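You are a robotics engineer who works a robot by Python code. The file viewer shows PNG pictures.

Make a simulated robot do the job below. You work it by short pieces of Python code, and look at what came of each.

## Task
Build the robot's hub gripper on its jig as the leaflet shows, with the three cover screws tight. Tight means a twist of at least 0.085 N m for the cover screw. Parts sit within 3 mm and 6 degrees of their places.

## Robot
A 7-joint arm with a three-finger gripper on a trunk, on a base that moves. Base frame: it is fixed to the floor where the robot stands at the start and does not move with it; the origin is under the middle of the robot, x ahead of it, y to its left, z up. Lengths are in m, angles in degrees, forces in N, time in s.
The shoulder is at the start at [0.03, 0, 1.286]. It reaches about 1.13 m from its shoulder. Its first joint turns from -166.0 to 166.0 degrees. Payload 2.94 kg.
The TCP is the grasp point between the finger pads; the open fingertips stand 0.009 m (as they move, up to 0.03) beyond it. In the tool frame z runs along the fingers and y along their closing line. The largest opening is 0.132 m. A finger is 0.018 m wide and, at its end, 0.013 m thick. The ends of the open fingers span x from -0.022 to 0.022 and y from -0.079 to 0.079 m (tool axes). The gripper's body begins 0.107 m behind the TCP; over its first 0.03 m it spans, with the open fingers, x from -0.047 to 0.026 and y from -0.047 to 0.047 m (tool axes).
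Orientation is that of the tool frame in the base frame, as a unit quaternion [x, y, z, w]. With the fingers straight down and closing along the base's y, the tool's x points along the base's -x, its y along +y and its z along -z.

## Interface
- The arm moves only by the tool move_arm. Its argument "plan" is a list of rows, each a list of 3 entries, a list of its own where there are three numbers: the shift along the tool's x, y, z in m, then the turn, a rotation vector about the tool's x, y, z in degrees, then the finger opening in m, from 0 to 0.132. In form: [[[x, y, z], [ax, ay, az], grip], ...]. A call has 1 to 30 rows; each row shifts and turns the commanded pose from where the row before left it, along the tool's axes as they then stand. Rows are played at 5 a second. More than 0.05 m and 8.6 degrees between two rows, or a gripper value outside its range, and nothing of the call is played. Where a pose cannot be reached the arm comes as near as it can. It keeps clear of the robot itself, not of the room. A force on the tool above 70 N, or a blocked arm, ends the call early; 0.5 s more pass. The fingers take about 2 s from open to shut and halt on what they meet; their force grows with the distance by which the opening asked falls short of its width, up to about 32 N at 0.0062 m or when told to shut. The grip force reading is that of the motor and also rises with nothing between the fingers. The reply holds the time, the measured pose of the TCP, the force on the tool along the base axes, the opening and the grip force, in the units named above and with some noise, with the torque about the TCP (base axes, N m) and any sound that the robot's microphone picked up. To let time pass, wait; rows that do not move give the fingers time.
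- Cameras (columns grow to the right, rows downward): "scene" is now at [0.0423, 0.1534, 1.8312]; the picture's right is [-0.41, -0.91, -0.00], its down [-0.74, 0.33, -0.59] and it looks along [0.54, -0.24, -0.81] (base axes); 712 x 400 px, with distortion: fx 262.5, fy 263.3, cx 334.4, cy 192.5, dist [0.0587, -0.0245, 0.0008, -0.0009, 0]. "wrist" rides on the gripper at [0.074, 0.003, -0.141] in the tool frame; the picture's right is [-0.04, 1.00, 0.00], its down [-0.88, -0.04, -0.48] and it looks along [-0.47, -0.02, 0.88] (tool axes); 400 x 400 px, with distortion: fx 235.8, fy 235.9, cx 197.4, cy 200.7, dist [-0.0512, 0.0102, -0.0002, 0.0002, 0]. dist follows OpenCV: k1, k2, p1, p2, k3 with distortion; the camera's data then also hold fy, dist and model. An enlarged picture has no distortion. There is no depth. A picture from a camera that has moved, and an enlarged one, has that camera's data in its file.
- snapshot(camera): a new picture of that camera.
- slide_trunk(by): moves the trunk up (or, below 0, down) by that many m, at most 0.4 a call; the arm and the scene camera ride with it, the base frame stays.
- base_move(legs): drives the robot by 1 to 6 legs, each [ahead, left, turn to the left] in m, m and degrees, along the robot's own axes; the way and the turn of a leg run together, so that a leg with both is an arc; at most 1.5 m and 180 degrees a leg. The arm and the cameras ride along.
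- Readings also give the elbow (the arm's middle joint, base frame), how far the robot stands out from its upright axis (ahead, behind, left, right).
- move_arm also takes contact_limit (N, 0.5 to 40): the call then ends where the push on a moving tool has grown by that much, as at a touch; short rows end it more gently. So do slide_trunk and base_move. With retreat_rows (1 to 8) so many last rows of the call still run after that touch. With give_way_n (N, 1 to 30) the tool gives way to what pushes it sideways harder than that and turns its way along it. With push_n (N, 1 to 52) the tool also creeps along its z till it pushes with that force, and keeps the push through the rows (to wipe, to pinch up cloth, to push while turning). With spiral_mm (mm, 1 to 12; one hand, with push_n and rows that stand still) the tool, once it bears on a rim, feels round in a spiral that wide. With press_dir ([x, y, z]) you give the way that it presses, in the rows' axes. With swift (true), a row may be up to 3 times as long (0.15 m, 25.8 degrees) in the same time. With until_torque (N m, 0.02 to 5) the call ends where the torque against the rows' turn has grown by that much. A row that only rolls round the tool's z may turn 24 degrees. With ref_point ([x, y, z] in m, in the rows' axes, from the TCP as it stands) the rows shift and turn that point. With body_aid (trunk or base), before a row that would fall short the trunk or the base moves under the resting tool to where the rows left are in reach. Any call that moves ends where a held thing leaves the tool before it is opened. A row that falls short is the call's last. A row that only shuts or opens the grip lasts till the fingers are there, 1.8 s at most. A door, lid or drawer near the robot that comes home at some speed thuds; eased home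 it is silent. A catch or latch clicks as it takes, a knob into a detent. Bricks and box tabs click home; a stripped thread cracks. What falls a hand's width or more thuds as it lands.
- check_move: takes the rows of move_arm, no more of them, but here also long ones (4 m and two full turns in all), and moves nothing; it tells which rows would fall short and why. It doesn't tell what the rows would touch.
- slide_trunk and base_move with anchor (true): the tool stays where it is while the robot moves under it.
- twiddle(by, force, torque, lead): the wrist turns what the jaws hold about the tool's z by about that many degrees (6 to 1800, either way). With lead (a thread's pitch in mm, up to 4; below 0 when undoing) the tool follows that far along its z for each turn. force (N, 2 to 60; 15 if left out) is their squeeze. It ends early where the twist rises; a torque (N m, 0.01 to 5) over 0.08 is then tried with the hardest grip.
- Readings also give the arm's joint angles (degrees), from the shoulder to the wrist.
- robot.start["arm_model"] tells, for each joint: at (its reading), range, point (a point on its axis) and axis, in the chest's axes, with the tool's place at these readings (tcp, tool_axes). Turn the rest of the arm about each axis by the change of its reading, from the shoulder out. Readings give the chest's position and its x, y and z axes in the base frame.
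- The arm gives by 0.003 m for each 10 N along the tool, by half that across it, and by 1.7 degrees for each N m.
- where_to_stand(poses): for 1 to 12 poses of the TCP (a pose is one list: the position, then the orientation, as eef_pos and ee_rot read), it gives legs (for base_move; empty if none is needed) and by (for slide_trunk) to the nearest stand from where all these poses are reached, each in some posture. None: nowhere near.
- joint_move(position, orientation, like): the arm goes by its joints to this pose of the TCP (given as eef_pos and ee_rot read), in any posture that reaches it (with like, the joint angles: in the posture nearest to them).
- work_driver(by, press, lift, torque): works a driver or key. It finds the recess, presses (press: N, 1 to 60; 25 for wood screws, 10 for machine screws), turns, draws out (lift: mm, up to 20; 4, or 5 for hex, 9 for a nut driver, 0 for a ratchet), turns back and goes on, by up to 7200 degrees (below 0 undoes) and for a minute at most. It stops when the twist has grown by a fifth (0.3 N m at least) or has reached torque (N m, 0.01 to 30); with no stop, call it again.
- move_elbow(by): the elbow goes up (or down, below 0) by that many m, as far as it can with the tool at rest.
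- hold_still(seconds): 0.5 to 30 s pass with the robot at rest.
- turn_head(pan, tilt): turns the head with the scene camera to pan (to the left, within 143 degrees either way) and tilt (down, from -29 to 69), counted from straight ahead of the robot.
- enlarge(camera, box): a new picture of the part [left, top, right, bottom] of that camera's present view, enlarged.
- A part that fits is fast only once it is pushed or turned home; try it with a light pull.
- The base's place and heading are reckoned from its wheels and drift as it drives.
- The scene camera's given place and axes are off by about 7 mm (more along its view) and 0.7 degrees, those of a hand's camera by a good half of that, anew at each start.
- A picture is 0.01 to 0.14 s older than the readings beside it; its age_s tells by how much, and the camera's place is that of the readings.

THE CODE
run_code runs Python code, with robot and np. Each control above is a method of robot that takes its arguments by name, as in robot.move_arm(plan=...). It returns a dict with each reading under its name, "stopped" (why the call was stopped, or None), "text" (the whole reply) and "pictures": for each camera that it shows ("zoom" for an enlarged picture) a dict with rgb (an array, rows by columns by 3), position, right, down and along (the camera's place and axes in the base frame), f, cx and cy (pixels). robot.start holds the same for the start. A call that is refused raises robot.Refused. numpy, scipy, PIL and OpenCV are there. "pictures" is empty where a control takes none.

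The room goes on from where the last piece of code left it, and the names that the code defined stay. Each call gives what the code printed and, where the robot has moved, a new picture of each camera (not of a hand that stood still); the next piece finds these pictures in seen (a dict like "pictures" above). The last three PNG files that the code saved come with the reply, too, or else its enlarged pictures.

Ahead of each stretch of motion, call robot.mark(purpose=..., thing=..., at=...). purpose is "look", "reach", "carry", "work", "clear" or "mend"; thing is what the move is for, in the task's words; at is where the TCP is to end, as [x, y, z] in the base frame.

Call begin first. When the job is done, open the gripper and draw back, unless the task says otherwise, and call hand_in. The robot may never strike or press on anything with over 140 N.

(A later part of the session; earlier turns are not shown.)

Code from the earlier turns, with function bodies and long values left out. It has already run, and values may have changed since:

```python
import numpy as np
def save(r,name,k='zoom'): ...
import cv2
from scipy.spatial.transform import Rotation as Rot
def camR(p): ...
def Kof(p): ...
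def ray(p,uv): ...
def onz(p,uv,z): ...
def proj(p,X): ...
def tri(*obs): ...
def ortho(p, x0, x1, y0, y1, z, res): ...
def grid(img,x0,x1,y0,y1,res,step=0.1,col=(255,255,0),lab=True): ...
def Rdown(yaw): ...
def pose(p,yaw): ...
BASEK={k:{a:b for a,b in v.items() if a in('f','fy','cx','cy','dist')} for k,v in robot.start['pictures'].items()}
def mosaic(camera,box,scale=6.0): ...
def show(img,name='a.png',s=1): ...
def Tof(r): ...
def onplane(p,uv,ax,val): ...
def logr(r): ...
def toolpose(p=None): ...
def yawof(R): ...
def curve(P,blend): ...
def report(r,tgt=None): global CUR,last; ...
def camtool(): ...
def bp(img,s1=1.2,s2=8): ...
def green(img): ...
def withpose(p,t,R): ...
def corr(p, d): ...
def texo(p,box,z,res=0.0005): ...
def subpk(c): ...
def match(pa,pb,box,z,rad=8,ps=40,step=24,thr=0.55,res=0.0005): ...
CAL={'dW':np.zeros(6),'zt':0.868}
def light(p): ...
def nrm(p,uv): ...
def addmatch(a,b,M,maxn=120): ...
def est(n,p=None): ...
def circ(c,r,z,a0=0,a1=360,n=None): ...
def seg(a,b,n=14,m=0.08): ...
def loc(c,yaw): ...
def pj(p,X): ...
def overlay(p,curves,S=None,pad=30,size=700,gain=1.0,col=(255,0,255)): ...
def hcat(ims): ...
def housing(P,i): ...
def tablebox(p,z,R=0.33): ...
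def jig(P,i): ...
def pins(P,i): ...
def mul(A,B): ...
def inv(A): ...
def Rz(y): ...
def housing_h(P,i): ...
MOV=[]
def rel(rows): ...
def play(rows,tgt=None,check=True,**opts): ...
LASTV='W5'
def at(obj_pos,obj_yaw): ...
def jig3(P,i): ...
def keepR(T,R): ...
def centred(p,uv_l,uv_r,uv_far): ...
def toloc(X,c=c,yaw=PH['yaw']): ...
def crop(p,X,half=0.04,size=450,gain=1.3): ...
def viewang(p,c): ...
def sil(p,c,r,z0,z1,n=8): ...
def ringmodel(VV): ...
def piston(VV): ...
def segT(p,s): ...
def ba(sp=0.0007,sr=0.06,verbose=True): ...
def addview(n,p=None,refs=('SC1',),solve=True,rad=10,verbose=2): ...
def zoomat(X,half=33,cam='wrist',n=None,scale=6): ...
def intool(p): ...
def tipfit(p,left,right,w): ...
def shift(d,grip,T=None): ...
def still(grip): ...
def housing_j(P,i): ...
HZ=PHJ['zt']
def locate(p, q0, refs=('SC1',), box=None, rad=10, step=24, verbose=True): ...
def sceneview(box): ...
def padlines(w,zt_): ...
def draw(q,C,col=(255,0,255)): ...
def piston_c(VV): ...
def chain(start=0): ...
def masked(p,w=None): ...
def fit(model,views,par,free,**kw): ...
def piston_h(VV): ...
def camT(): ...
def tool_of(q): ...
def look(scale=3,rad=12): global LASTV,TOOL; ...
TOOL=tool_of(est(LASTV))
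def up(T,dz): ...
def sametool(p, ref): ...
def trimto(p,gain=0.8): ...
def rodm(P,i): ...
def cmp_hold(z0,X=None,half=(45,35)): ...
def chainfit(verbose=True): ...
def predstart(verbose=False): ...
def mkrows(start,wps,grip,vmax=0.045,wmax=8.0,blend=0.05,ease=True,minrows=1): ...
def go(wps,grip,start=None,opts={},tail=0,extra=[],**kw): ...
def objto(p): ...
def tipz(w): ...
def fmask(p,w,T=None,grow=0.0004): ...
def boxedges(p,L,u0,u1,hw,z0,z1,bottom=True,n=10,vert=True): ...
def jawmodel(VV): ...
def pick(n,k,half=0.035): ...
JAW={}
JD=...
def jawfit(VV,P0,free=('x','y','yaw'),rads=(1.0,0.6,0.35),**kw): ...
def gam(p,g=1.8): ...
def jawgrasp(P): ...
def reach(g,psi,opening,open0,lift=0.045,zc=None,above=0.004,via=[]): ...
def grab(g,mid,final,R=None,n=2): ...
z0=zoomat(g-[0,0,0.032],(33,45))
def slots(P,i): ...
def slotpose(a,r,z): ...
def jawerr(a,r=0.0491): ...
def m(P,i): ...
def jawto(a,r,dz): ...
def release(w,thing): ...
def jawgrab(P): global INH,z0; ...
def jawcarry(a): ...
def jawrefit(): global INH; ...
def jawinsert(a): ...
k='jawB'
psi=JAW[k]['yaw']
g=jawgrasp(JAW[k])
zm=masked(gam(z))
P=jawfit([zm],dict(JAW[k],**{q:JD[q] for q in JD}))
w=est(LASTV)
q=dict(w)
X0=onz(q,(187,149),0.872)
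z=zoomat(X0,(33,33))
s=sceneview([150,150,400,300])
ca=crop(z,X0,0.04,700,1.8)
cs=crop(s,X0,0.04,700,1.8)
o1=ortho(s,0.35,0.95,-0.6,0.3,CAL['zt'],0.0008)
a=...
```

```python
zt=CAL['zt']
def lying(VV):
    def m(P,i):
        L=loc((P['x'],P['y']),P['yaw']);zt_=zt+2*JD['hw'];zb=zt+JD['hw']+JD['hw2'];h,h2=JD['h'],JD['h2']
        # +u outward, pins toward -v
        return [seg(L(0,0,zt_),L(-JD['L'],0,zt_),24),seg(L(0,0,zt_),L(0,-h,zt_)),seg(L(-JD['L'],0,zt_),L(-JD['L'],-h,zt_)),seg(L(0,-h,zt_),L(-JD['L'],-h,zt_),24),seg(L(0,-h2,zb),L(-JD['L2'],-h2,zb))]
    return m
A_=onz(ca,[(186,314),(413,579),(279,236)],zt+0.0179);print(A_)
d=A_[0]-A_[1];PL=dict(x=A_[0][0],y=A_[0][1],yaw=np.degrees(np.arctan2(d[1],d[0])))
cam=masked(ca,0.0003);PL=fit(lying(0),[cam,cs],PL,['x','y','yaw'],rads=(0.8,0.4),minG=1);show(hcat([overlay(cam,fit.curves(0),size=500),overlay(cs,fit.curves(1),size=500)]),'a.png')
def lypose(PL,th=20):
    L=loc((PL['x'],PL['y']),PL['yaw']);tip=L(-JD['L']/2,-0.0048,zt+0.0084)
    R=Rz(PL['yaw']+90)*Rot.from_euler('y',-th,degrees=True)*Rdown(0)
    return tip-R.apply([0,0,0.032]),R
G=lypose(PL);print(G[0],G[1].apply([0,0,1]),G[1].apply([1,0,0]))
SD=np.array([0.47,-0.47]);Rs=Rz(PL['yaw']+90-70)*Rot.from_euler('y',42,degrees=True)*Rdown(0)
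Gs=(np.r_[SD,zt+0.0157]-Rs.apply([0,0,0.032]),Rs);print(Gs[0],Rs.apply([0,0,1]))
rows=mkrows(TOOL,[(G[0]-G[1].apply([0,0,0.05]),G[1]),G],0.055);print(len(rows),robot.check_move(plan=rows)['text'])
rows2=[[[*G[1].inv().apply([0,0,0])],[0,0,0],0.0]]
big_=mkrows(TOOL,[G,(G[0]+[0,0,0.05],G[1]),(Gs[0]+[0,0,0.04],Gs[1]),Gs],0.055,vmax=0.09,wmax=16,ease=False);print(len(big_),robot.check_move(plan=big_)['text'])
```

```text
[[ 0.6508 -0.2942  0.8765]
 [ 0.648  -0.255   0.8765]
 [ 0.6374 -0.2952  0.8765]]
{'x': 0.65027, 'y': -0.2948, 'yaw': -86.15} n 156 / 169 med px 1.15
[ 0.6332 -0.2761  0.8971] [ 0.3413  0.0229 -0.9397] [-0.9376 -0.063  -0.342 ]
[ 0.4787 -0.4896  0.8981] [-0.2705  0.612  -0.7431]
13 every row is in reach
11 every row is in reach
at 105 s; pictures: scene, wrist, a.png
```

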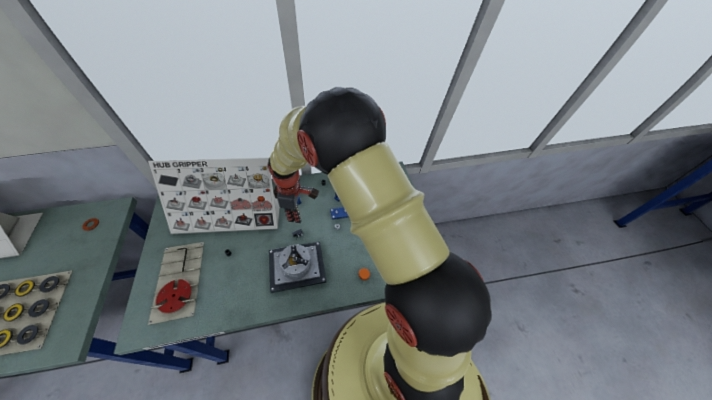

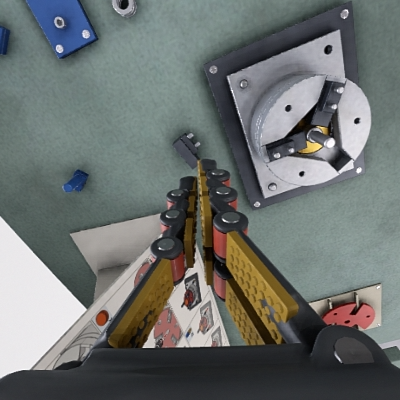

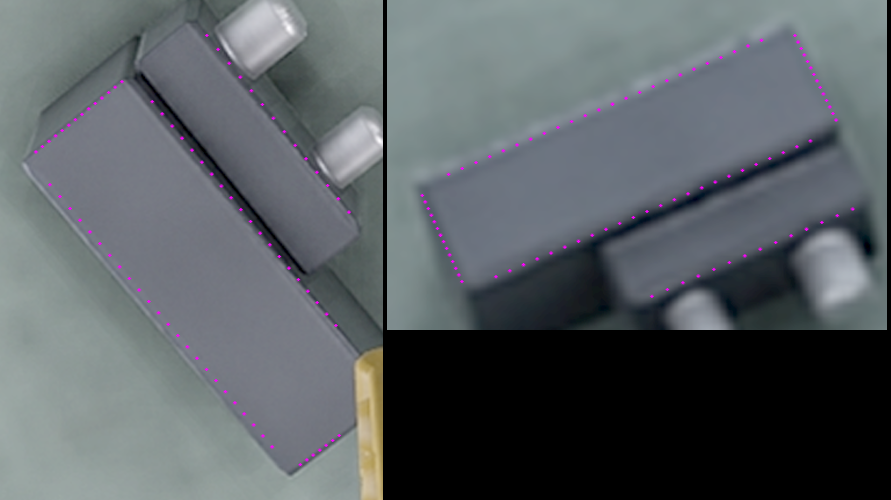

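```python
PL['x']+=0.0003;G=lypose(PL)
robot.mark(purpose='mend',thing='jaw',at=G[0].tolist())
go([(G[0]+[0,0,0.045],G[1]),(G[0]+[0,0,0.004],G[1])],0.054,blend=0.02)
w=look();z=zoomat(X0,(50,35));zm=masked(gam(z));PL2=fit(lying(0),[zm],PL,['x','y','yaw'],rads=(0.8,0.4),minG=1);show(overlay(zm,fit.curves(0),S=1.5,pad=150),'a.png')
```

```text
pred-now mm [0. 0. 0.] [-0.  0. -0.]
t 107.7 tcp [ 0.636  -0.2781  0.9008] yaw,lean [ 4.06 19.65  1.25] | read [0.6345, -0.2772, 0.9012] F [1.2, -0.6, -0.1] M [0.0, 0.01, 0.01] w 0.0538 gf 0.1 stop: None
    ["joints allow a turn about the tool's z of: [160.0, -340.0]"]
W43 TOOL [ 0.635  -0.2777  0.9009] [ 3.94 19.58  1.14] err mm [ 1.5  -1.61 -0.18] deg [-0.14 -0.02 -0.14] dev [-1.5 -0.2 -0.1]
{'x': 0.65002, 'y': -0.29451, 'yaw': -86.37} n 90 / 90 med px 0.28
at 108 s; pictures: scene, wrist, a.png
```

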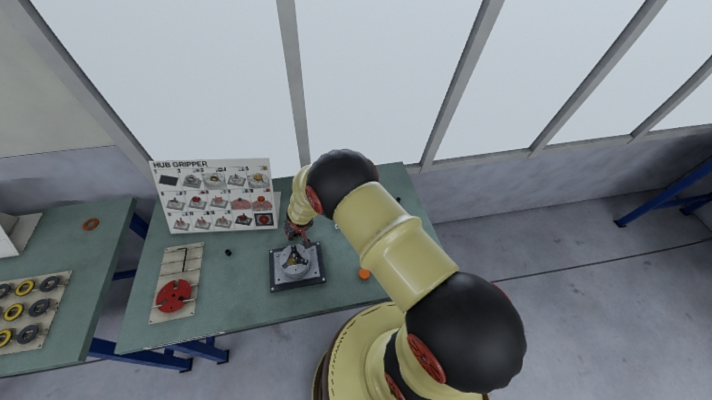

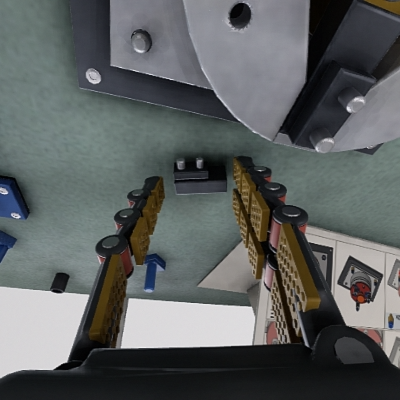

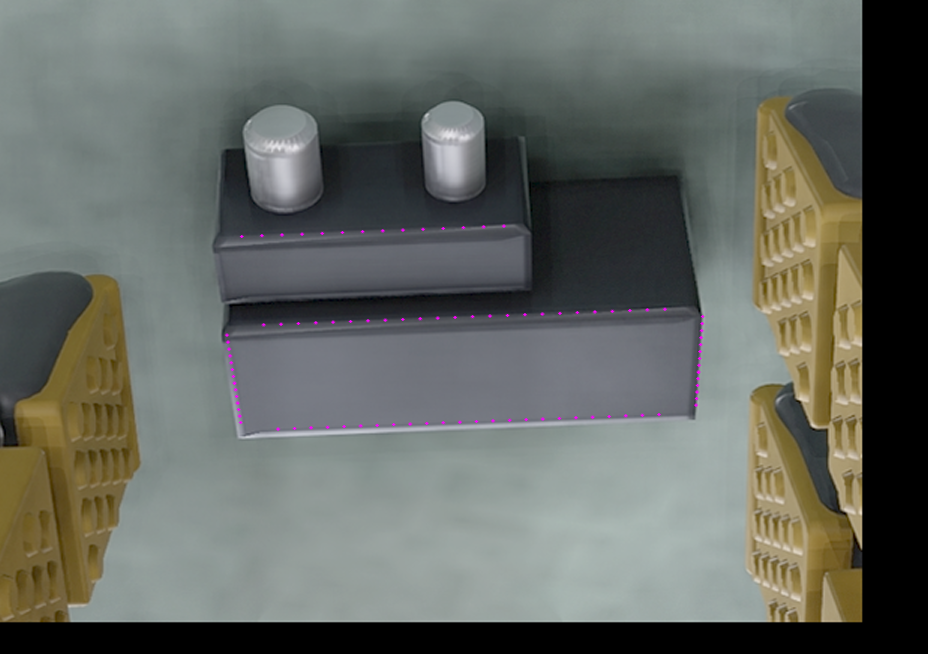

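```python
PL2['x']+=0.0004;G=lypose(PL2)
grab(G[0]-[0,0,0.0005],0.049,0.0,n=3)
w=look();z0=zoomat(X0,(50,35));show(gam(z0),'a.png',1.5)
```

```text
pred-now mm [-0.51  0.5   0.06] [0.07 0.01 0.07]
t 109.8 tcp [ 0.6333 -0.2769  0.8975] yaw,lean [ 3.94 19.94  1.08] | read [0.6316, -0.2767, 0.8973] F [-0.6, 1.2, 1.2] M [0.03, 0.0, -0.01] w 0.0395 gf 31.2 stop: None
    ["joints allow a turn about the tool's z of: [150.0, -340.0]"]
W44 TOOL [ 0.6328 -0.2763  0.8974] [ 3.94 19.9   1.12] err mm [-0.65 -0.6   0.87] deg [-0.09 -0.36 -0.08] dev [-1.1 -0.5 -0.4]
at 110 s; pictures: scene, wrist, a.png
```

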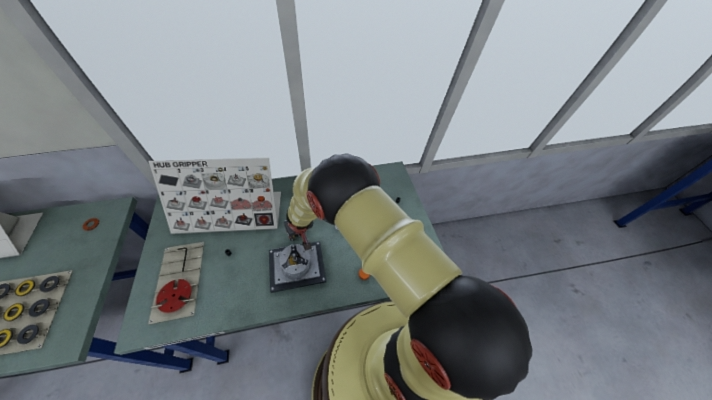

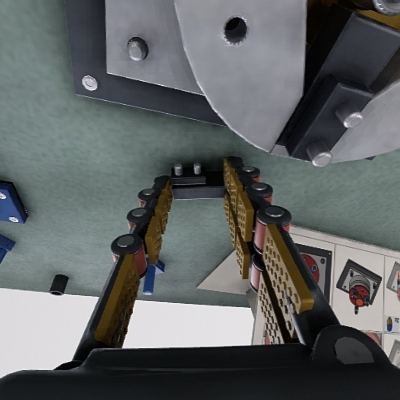

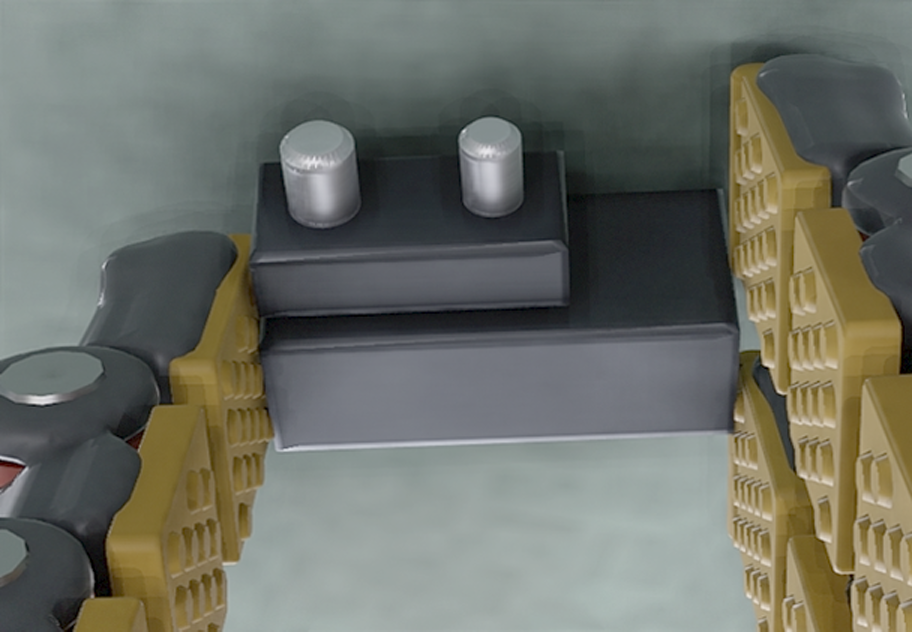

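```python
robot.mark(purpose='mend',thing='jaw',at=Gs[0].tolist())
go([(TOOL[0]+[0,0,0.05],None),(Gs[0]+[0,0,0.04],Gs[1]),(Gs[0]+[0,0,0.003],Gs[1])],0.0,blend=0.025,vmax=0.03,wmax=6.5)
w=look()
c=mul(TOOL,(np.array([0,0,0.028]),Rz(0)))[0];z=zoomat(c,(50,35));a=sametool(z,z0);g1=cv2.cvtColor(a,cv2.COLOR_RGB2GRAY);g0=cv2.cvtColor(z0['rgb'],cv2.COLOR_RGB2GRAY)
show(hcat([gam({'rgb':a})['rgb'],np.dstack([g0,g1,g1])]),'a.png',1.3)
print('lowest corner above bench',mul(TOOL,(np.array([-0.022,0,0.032]),Rz(0)))[0][2]-CAL['zt'])
```

```text
pred-now mm [ 0.05  0.07 -0.08] [0.06 0.24 0.05]
t 115.1 tcp [ 0.4781 -0.489   0.8999] yaw,lean [-71.83 -15.52  34.77] | read [0.4788, -0.4886, 0.9] F [0.1, -0.1, -1.5] M [-0.02, 0.02, -0.01] w 0.0395 gf 30.7 stop: None
    ["joints allow a turn about the tool's z of: [160.0, -190.0]"]
W45 TOOL [ 0.4791 -0.4898  0.8985] [-71.91 -15.55  34.85] err mm [ 0.4  -0.22 -2.6 ] deg [-0.31  0.1  -0.04] dev [ 2.  -1.3 -0.4]
lowest corner above bench 0.0013538293323779316
at 115 s; pictures: scene, wrist, a.png
```

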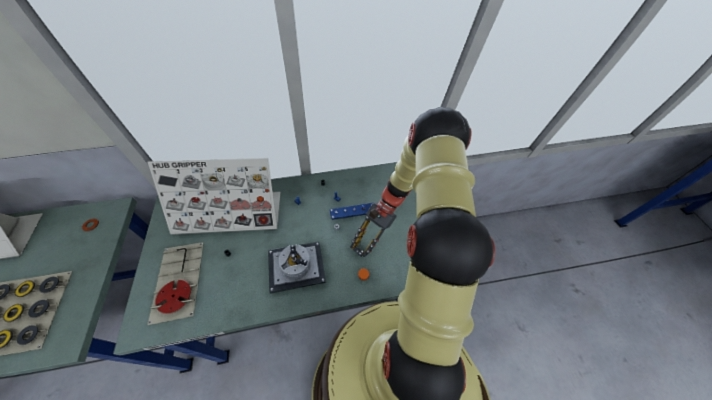

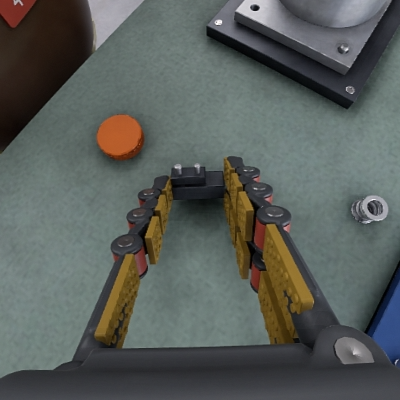

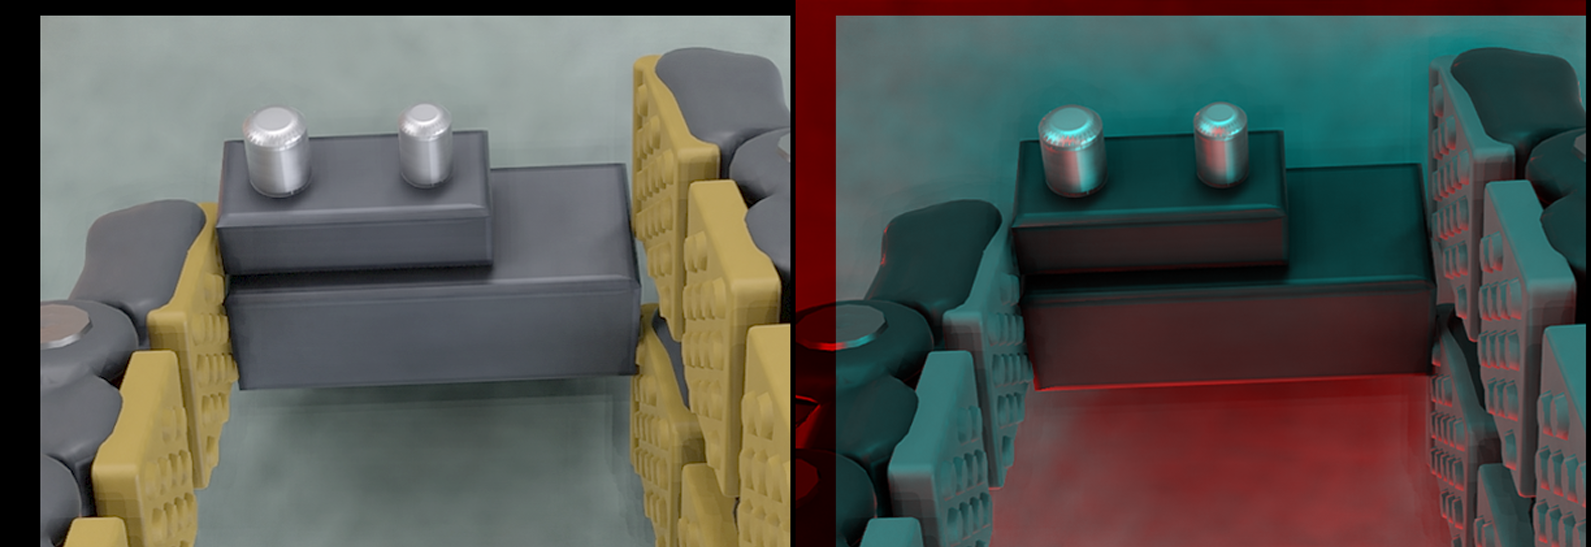

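```python
play([shift([0,0,-0.001],0.0),still(0.052)])
w=look();z=zoomat(np.r_[SD,0.87],(50,40));show(gam(z),'a.png',1.4)
```

```text
t 116.2 tcp [ 0.4797 -0.4891  0.8987] yaw,lean [-71.99 -15.63  34.89] | read [0.478, -0.4893, 0.8979] F [-0.5, 0.5, -0.7] M [0.02, 0.01, 0.05] w 0.0524 gf 0.2 stop: None
    ["joints allow a turn about the tool's z of: [160.0, -190.0]"]
W46 TOOL [ 0.4797 -0.4897  0.8976] [-71.95 -15.57  34.91]  dev [ 0.6 -0.9  0. ]
at 116 s; pictures: scene, wrist, a.png
```

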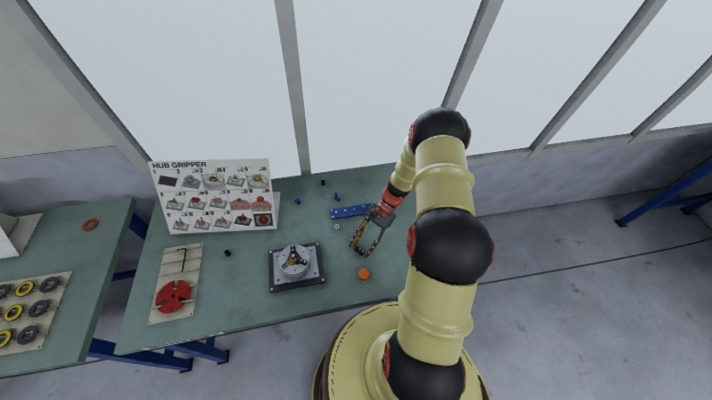

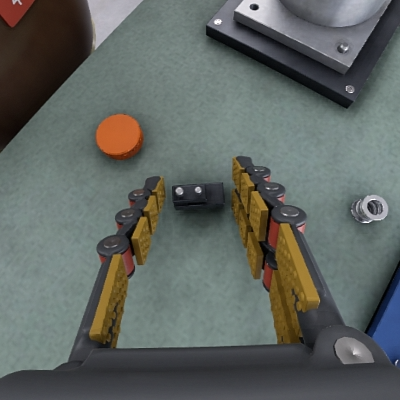

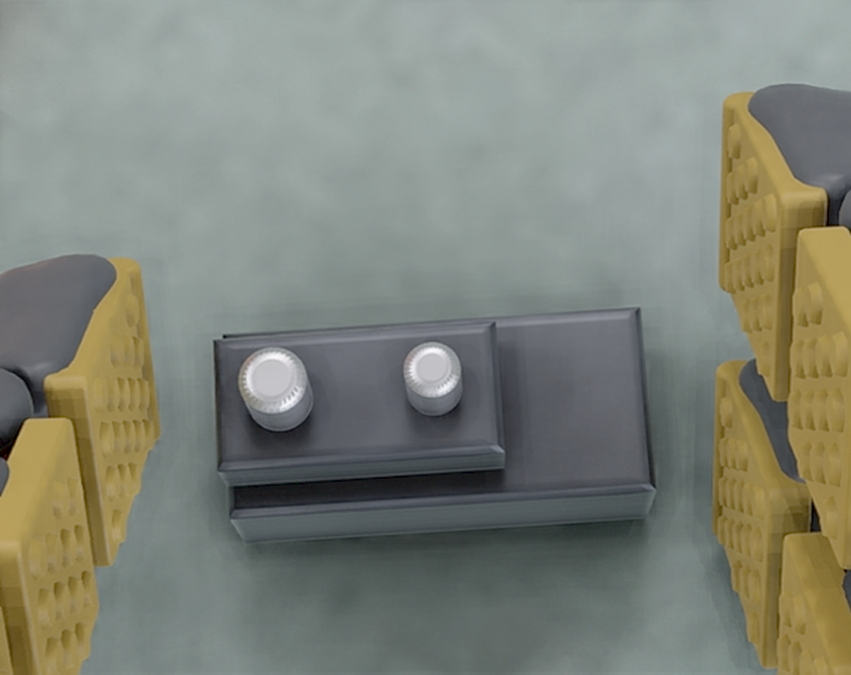

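```python
zt=CAL['zt'];A_=onz(z,np.array([(273,381),(432,369)])/1.4,zt+JD['h3']);d=A_[0]-A_[1];yw=np.degrees(np.arctan2(d[1],d[0]));o=loc(A_[0],yw)(JD['p1'],0)
P=jawfit([masked(gam(z))],dict(JD,x=o[0],y=o[1],yaw=yw));JAW['jawB']=P
g=jawgrasp(P);psi=P['yaw']+180
robot.mark(purpose='mend',thing='jaw',at=g.tolist())
st=predstart(True)
go([(st[0]+[0,0,0.045],st[1]),(g+[0,0,0.04],Rdown(psi)),(g+[0,0,0.004],Rdown(psi))],[0.052,0.028,0.028],blend=0.012,start=st)
w=look();z=zoomat(g-[0,0,0.032],(33,45));zm=masked(gam(z));P=jawfit([zm],P);show(overlay(zm,fit.curves(0),S=1.6,pad=60),'a.png')
```

```text
{'x': 0.45572, 'y': -0.48528, 'yaw': -155.11} n 164 / 166 med px 0.72
pred-now mm [-0.18  0.04  0.44] [ 0.12 -0.09  0.03]
t 120.9 tcp [ 0.4661 -0.4787  0.9099] yaw,lean [24.63  0.18  0.15] | read [0.4664, -0.4792, 0.9094] F [-0.6, 0.3, 0.3] M [0.02, -0.05, 0.01] w 0.0285 gf 0.1 stop: None
    ["joints allow a turn about the tool's z of: [210.0, -130.0]"]
W47 TOOL [ 0.4671 -0.4781  0.9093] [24.6   0.23  0.17] err mm [-0.43  1.69  1.27] deg [ 0.17 -0.23 -0.28] dev [ 0.1 -1.  -0.6]
{'x': 0.45593, 'y': -0.48516, 'yaw': -154.68} n 163 / 166 med px 0.65
at 121 s; pictures: scene, wrist, a.png
```

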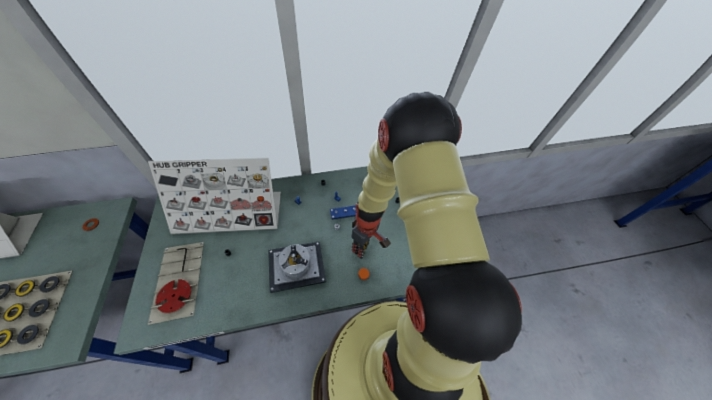

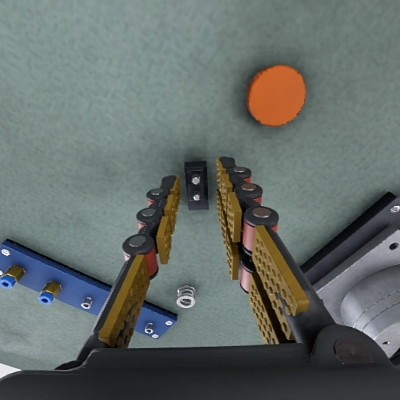

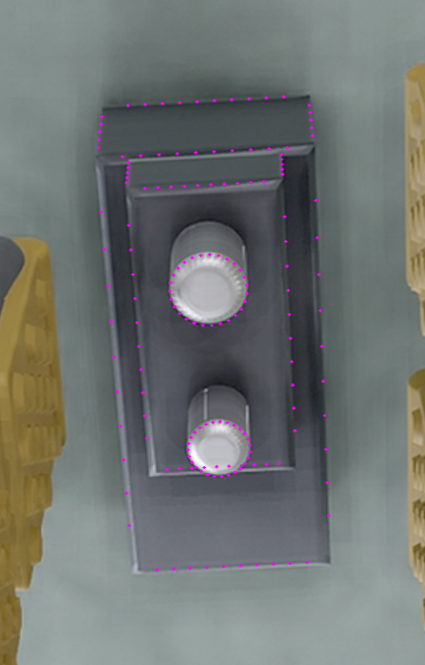

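```python
g=jawgrasp(P)-[0,0,0.0007];grab(g,0.023,0.0,n=3)
w=look();z0=zoomat(g-[0,0,0.032],(33,45));zm=masked(gam(z0));P2=jawfit([zm],P,rads=(1.5,0.8,0.4))
INH=mul(inv(TOOL),(np.array([P2['x'],P2['y'],CAL['zt']]),Rz(P2['yaw'])));print('in hand',INH[0],P2['yaw']-yawof(TOOL[1])[0]);show(overlay(zm,fit.curves(0),S=1.6,pad=100),'a.png')
```

```text
pred-now mm [ 0.02 -0.39 -0.17] [-0.14  0.19  0.24]
t 122.5 tcp [ 0.4667 -0.4805  0.9042] yaw,lean [24.62  0.03  0.17] | read [0.4676, -0.4814, 0.9043] F [0.8, -0.7, 2.9] M [-0.02, -0.03, 0.02] w 0.0125 gf 31.5 stop: None
    ["joints allow a turn about the tool's z of: [210.0, -130.0]"]
W48 TOOL [ 0.4679 -0.48    0.9038] [24.59  0.02  0.17] err mm [ 0.23 -0.37  0.56] deg [ 0.14  0.02 -0.25] dev [ 0.5 -1.1 -0.2]
{'x': 0.45609, 'y': -0.48566, 'yaw': -154.95} n 111 / 112 med px 0.95
in hand [ 0.0132 -0.0004  0.0452] -179.54165059371624
at 123 s; pictures: scene, wrist, a.png
```

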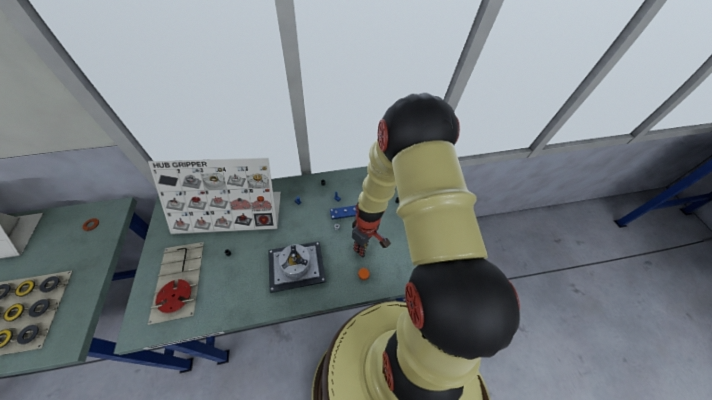

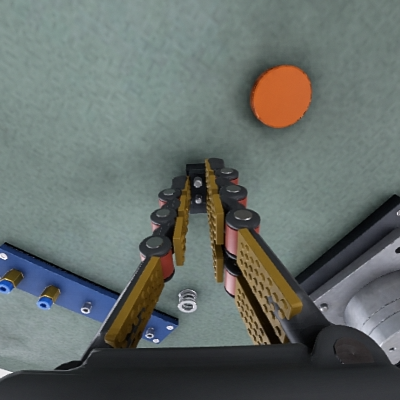

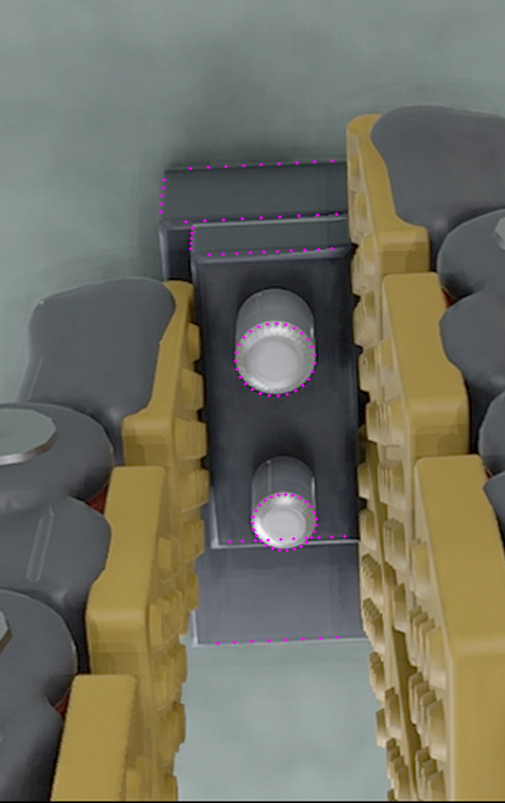

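```python
MOV[-1]['loaded']=True
INH=mul(inv(TOOL),(np.array([P2['x'],P2['y'],CAL['zt']]),Rz(yawof(TOOL[1])[0]+180.15)));a=120
robot.mark(purpose='carry',thing='jaw',at=slotpose(a,0.0487,HZ-0.013)[0].tolist())
go([(TOOL[0]+[0,0.02,0.105],None),slotpose(a,0.053,0.972),slotpose(a,0.0492,HZ+0.005)],0.0,blend=0.025,vmax=0.033,wmax=7)
w=look();z=cmp_hold(z0,half=(45,50));jawerr(a,0.0487)
```

```text
pred-now mm [-0.07 -0.08 -0.32] [-0.14 -0.02  0.25]
t 124.3 tcp [ 0.469  -0.4411  1.0094] yaw,lean [18.7   0.1  -0.33] | read [0.4678, -0.442, 1.0096] F [0.0, -1.1, -0.1] M [0.01, -0.01, 0.01] w 0.0 gf 25.1 stop: stopped in row 7: the held thing left the tool; the commanded pose is now the measured one
    ["joints allow a turn about the tool's z of: [200.0, -140.0]", 'heard: thud', 'stopped in row 7: the held thing left the tool; the commanded pose is now the measured one']
W49 TOOL [ 0.4692 -0.4402  1.0097] [18.73  0.08 -0.29] err mm [ -35.19 -243.59   30.9 ] deg [-0.39  0.33 91.63] dev [-0.5 -0.7  0.4]
jaw radial,side,height mm [-235.76  118.82   35.93] yaw,tilts [91.63  0.45  0.1 ]
at 124 s; pictures: scene, wrist, b.png
```

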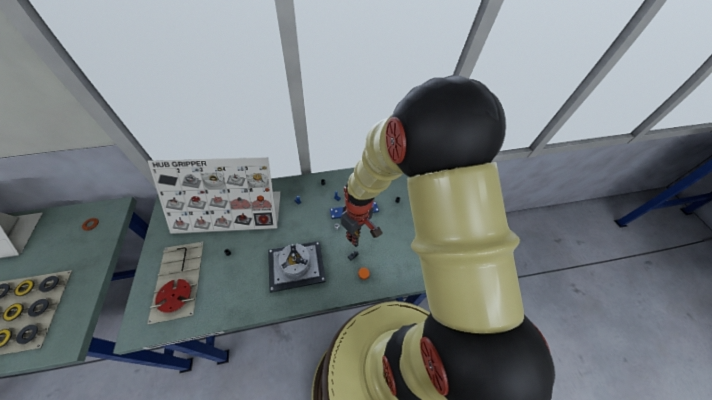

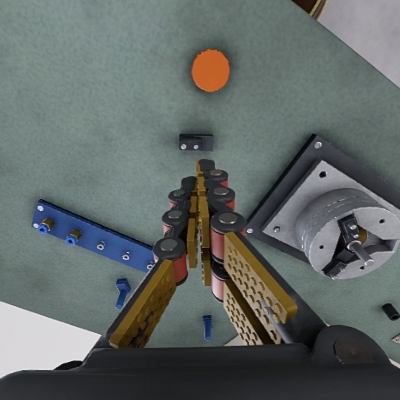

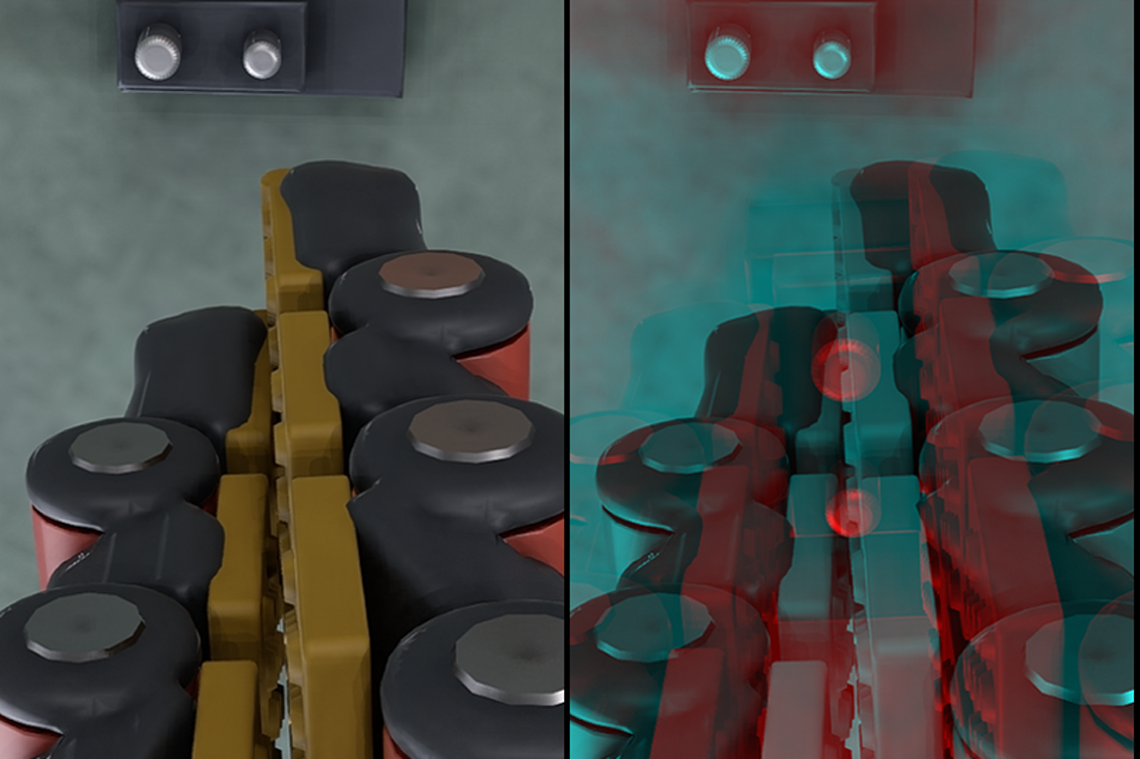

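```python
MOV[-1]['rebase']=True;MOV[-1]['tgt']=None;zt=CAL['zt']
q=dict(est(LASTV));q.update(BASEK['wrist']);X0=onz(q,(196,143),zt+0.015);z=zoomat(X0,(33,33));c=crop(z,X0,0.035,700,1.8)
A_=onz(q,[(183.5,146.5),(196,146.7)],zt+JD['h3']);d=A_[0]-A_[1];yw=np.degrees(np.arctan2(d[1],d[0]));o=loc(A_[0],yw)(JD['p1'],0)
s=sceneview([265,225,400,300]);cs=crop(s,X0,0.035,300,1.8)
P=jawfit([gam(z),cs],dict(JD,x=o[0],y=o[1],yaw=yw),rads=(1.5,1,0.5));JAW['jawB']=P
show(hcat([overlay(gam(z),fit.curves(0),size=600),overlay(cs,fit.curves(1),size=500)]),'a.png')
VV=[est('W2'),est('W5'),est('SC1')]
CP=fit(ringmodel(VV),VV,dict(x=0.3866,y=-0.4506,R=0.02,z=zt+0.011,z0=zt),['x','y','R','z'],rads=(2,1,0.6))
VV=[est(LASTV),s];print('cap now');fit(ringmodel(VV),VV,CP,['x','y'],rads=(2,1,0.6))
print(MOV[-1]['rows'][:8])
```

```text
located n 304 med mm 0.031 shift [ 0.31 -0.38 -0.02]
{'x': 0.47012, 'y': -0.46368, 'yaw': -74.97} n 339 / 342 med px 0.57
{'x': 0.38694, 'y': -0.45097, 'R': 0.01993, 'z': 0.86963} n 288 / 288 med px 0.19
cap now
{'x': 0.38704, 'y': -0.4511} n 190 / 190 med px 0.15
[[[-0.0007803731627855306, 0.0016560402722758448, -0.009576639194705097], [0.0, 0.0, 0.0], 0.0], [[-0.0018208707131661876, 0.003864093968643661, -0.02234549145431171], [0.0, 0.0, 0.0], 0.0], [[-0.0026012438759517153, 0.00552013424091963, -0.03192213064901725], [0.0, 0.0, 0.0], 0.0], [[-0.00410722072292796, 0.007850167592109068, -0.03099240131350342], [0.0, 0.0, 0.0], 0.0], [[-0.007564153562470682, 0.012351911947880094, -0.009873986564486917], [0.0007419219354675754, -0.00788656738840533, 4.6778737205521], 0.0], [[-0.007618763400423046, 0.014568296898194305, -0.0015763526838570316], [0.00109339925000867, -0.011622741497986115, 6.8939646789974605], 0.0], [[-0.006746852683826949, 0.017757936909700747, -0.0005799265739054054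], [0.0010933992500086625, -0.01162274149798613, 6.89396467899748], 0.0], [[-0.004566665425952627, 0.018439382910824063, -0.000579123486587578], [0.0010933992500086799, -0.011622741497986179, 6.893964678997511], 0.0]]
at 124 s; pictures: a.png
```

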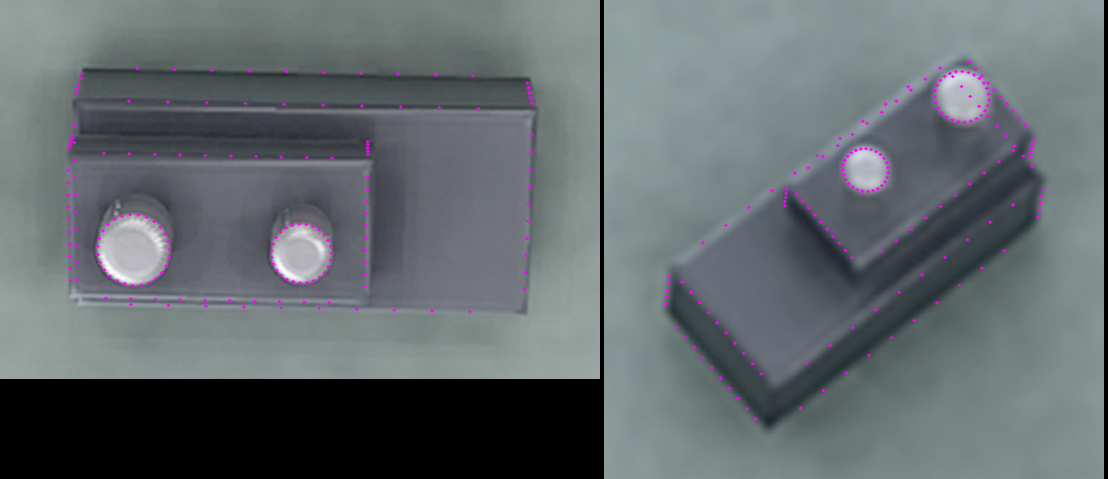

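```python
def bodygrasp(P): return loc((P['x'],P['y']),P['yaw'])(-0.018,0,CAL['zt']+0.003+0.032)
g=bodygrasp(P);psi=P['yaw']
robot.mark(purpose='mend',thing='jaw',at=g.tolist())
go([(g+[0,0,0.042],Rdown(psi)),(g+[0,0,0.004],Rdown(psi))],0.033,blend=0.012)
w=look();z=zoomat(g-[0,0,0.02],(33,45));zm=masked(gam(z));P=jawfit([zm],P);show(overlay(zm,fit.curves(0),S=1.6,pad=60),'a.png')
g=bodygrasp(P);grab(g,0.028,0.0,n=3)
w=look();z0=zoomat(g-[0,0,0.026],(33,45));zm=masked(gam(z0));P2=jawfit([zm],P,rads=(1.5,0.8,0.4))
INH=mul(inv(TOOL),(np.array([P2['x'],P2['y'],CAL['zt']]),Rz(P2['yaw'])));print('in hand',INH[0],P2['yaw']-yawof(TOOL[1])[0]);show(overlay(zm,fit.curves(0),S=1.6,pad=100),'b.png')
```

```text
pred-now mm [-0. -0.  0.] [-0.  0. -0.]
t 128.0 tcp [ 0.4645 -0.4473  0.8981] yaw,lean [-75.13  -0.11  -0.07] | read [0.4638, -0.4473, 0.898] F [0.6, 0.8, 0.0] M [0.0, -0.01, 0.03] w 0.033 gf 0.1 stop: None
    ["joints allow a turn about the tool's z of: [110.0, -230.0]"]
W50 TOOL [ 0.4646 -0.4475  0.8978] [-75.22  -0.04  -0.06] err mm [-0.83 -1.25  0.22] deg [-0.06  0.04 -0.25] dev [ 1.  -0.1 -0.1]
{'x': 0.47004, 'y': -0.46393, 'yaw': -75.19} n 160 / 166 med px 0.36
pred-now mm [ 0.27  0.41 -0.07] [ 0.03 -0.02  0.12]
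t 129.9 tcp [ 0.4662 -0.4459  0.8934] yaw,lean [-75.26   0.24  -0.33] | read [0.4644, -0.4472, 0.8943] F [-0.8, -0.4, 0.3] M [-0.02, -0.02, -0.04] w 0.0181 gf 32.1 stop: None
    ["joints allow a turn about the tool's z of: [110.0, -230.0]"]
W51 TOOL [ 0.4657 -0.447   0.8939] [-75.23   0.26  -0.34] err mm [ 0.29 -0.51  0.26] deg [-0.31 -0.28 -0.14] dev [ 0.2 -1.   0.6]
{'x': 0.47005, 'y': -0.46393, 'yaw': -75.15} n 135 / 140 med px 0.29
in hand [-0.0172 -0.0002  0.0354] 0.08771293994998075
at 130 s; pictures: scene, wrist, a.png, b.png
```

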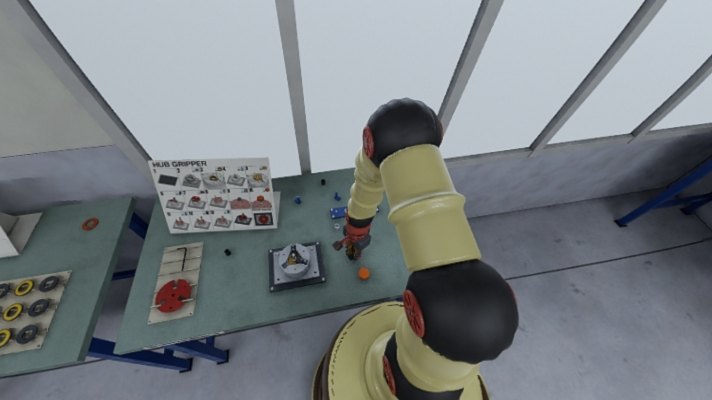

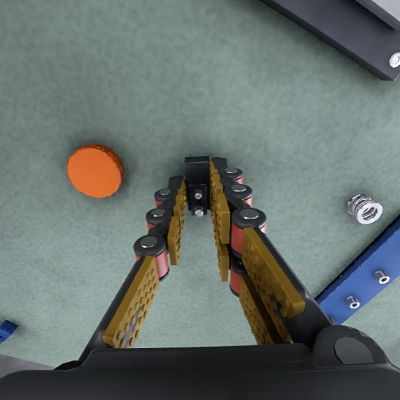

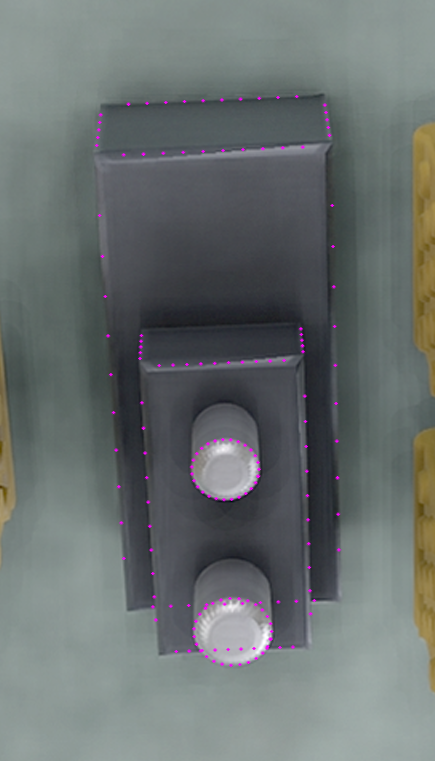

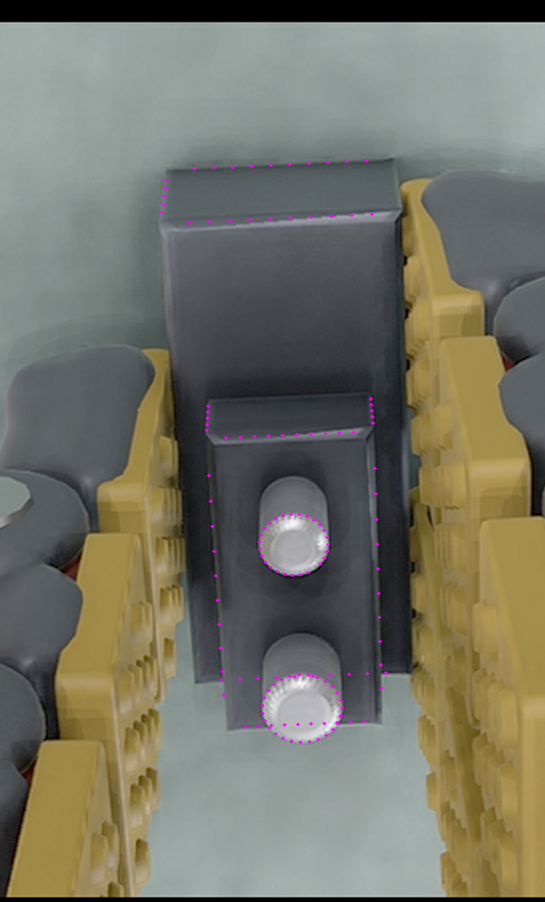

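```python
a=120
robot.mark(purpose='carry',thing='jaw',at=slotpose(a,0.0487,HZ-0.003)[0].tolist())
go([(TOOL[0]+[0,0.002,0.022],None),(np.array([0.465,-0.365,0.955]),Rdown(15))],0.0,blend=0.015,vmax=0.014,wmax=7)
w=look();z=cmp_hold(z0,half=(45,50))
```

```text
pred-now mm [-0.01  0.05 -0.03] [0.21 0.19 0.09]
t 134.4 tcp [ 0.4638 -0.3645  0.9546] yaw,lean [14.74  0.07 -0.12] | read [0.4647, -0.3637, 0.9547] F [0.0, -1.1, 0.1] M [-0.01, 0.01, 0.0] w 0.0181 gf 32.2 stop: None
    ["joints allow a turn about the tool's z of: [180.0, -150.0]"]
W52 TOOL [ 0.4653 -0.3636  0.9536] [14.74  0.11 -0.05] err mm [ 0.32  1.44 -1.41] deg [-0.05 -0.11 -0.26] dev [ 0.7 -0.7 -0.9]
at 134 s; pictures: scene, wrist, b.png
```

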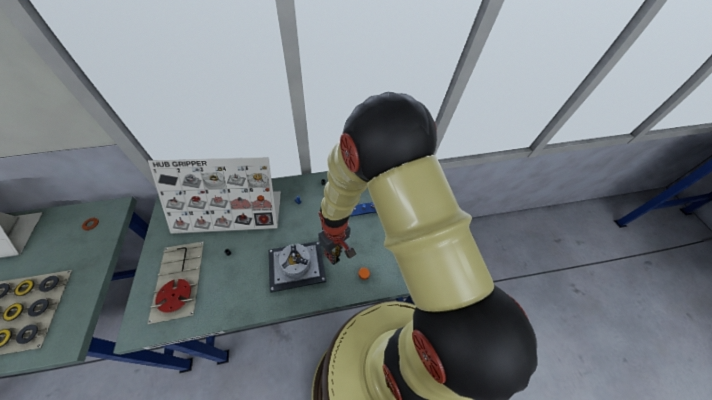

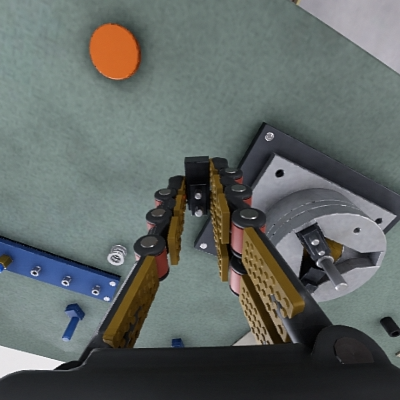

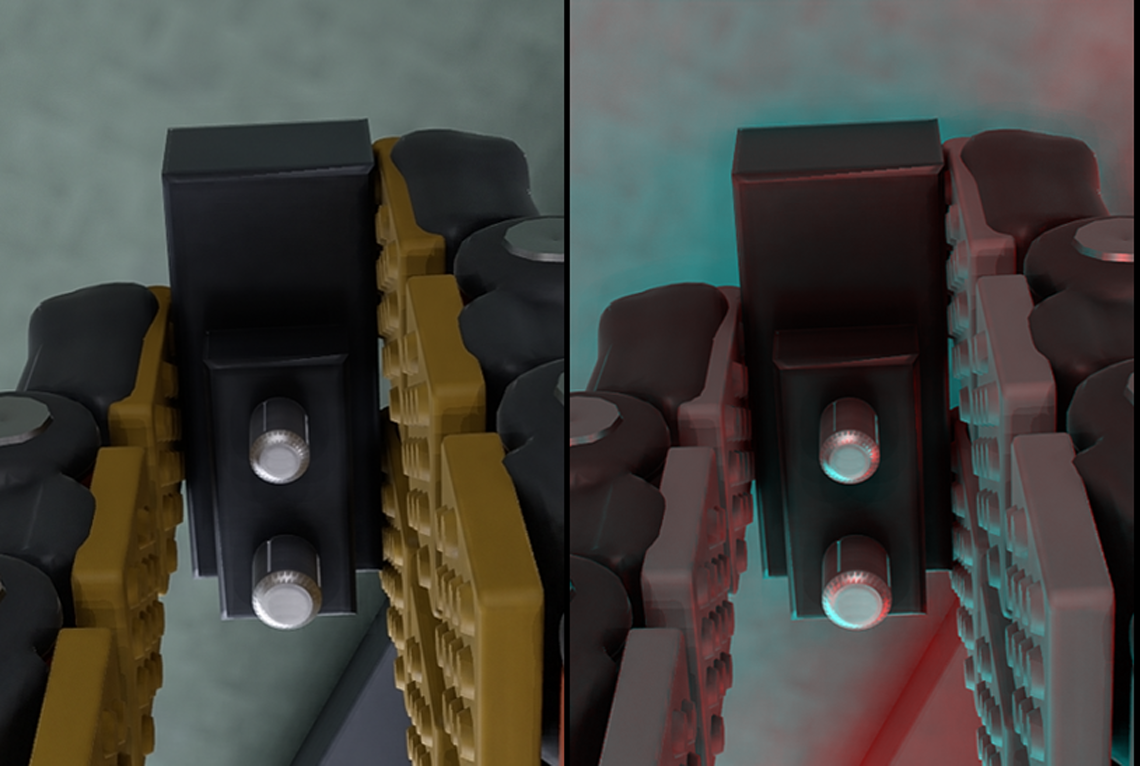

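```python
go([(np.array([0.474,-0.315,1.002]),Rdown(45)),slotpose(a,0.053,0.968),slotpose(a,0.0492,HZ+0.004)],0.0,blend=0.02,vmax=0.016,wmax=7)
w=look();z=cmp_hold(z0,half=(45,50));jawrefit();jawerr(a,0.0487)
```

```text
pred-now mm [-0.16 -0.82  0.83] [0.04 0.08 0.19]
t 138.7 tcp [ 0.5056 -0.2017  0.9675] yaw,lean [107.09  -0.19   0.42] | read [0.5058, -0.201, 0.9685] F [-0.4, 0.3, -0.9] M [-0.03, 0.03, -0.01] w 0.0181 gf 32.1 stop: None
    ["joints allow a turn about the tool's z of: [260.0, -80.0]"]
W53 TOOL [ 0.504  -0.2006  0.9682] [107.13  -0.3    0.47] err mm [-1.28  0.25  0.44] deg [ 0.14  0.02 -0.04] dev [-0.4 -2.   0.8]
{'x': 0.49896, 'y': -0.184, 'yaw': 107.48} n 132 / 141 med px 0.42
in-hand change mm [-0.  -0.2  0. ]
jaw radial,side,height mm [1.01 1.18 4.48] yaw,tilts [ 0.23 -0.14 -0.02]
at 139 s; pictures: scene, wrist, b.png
```

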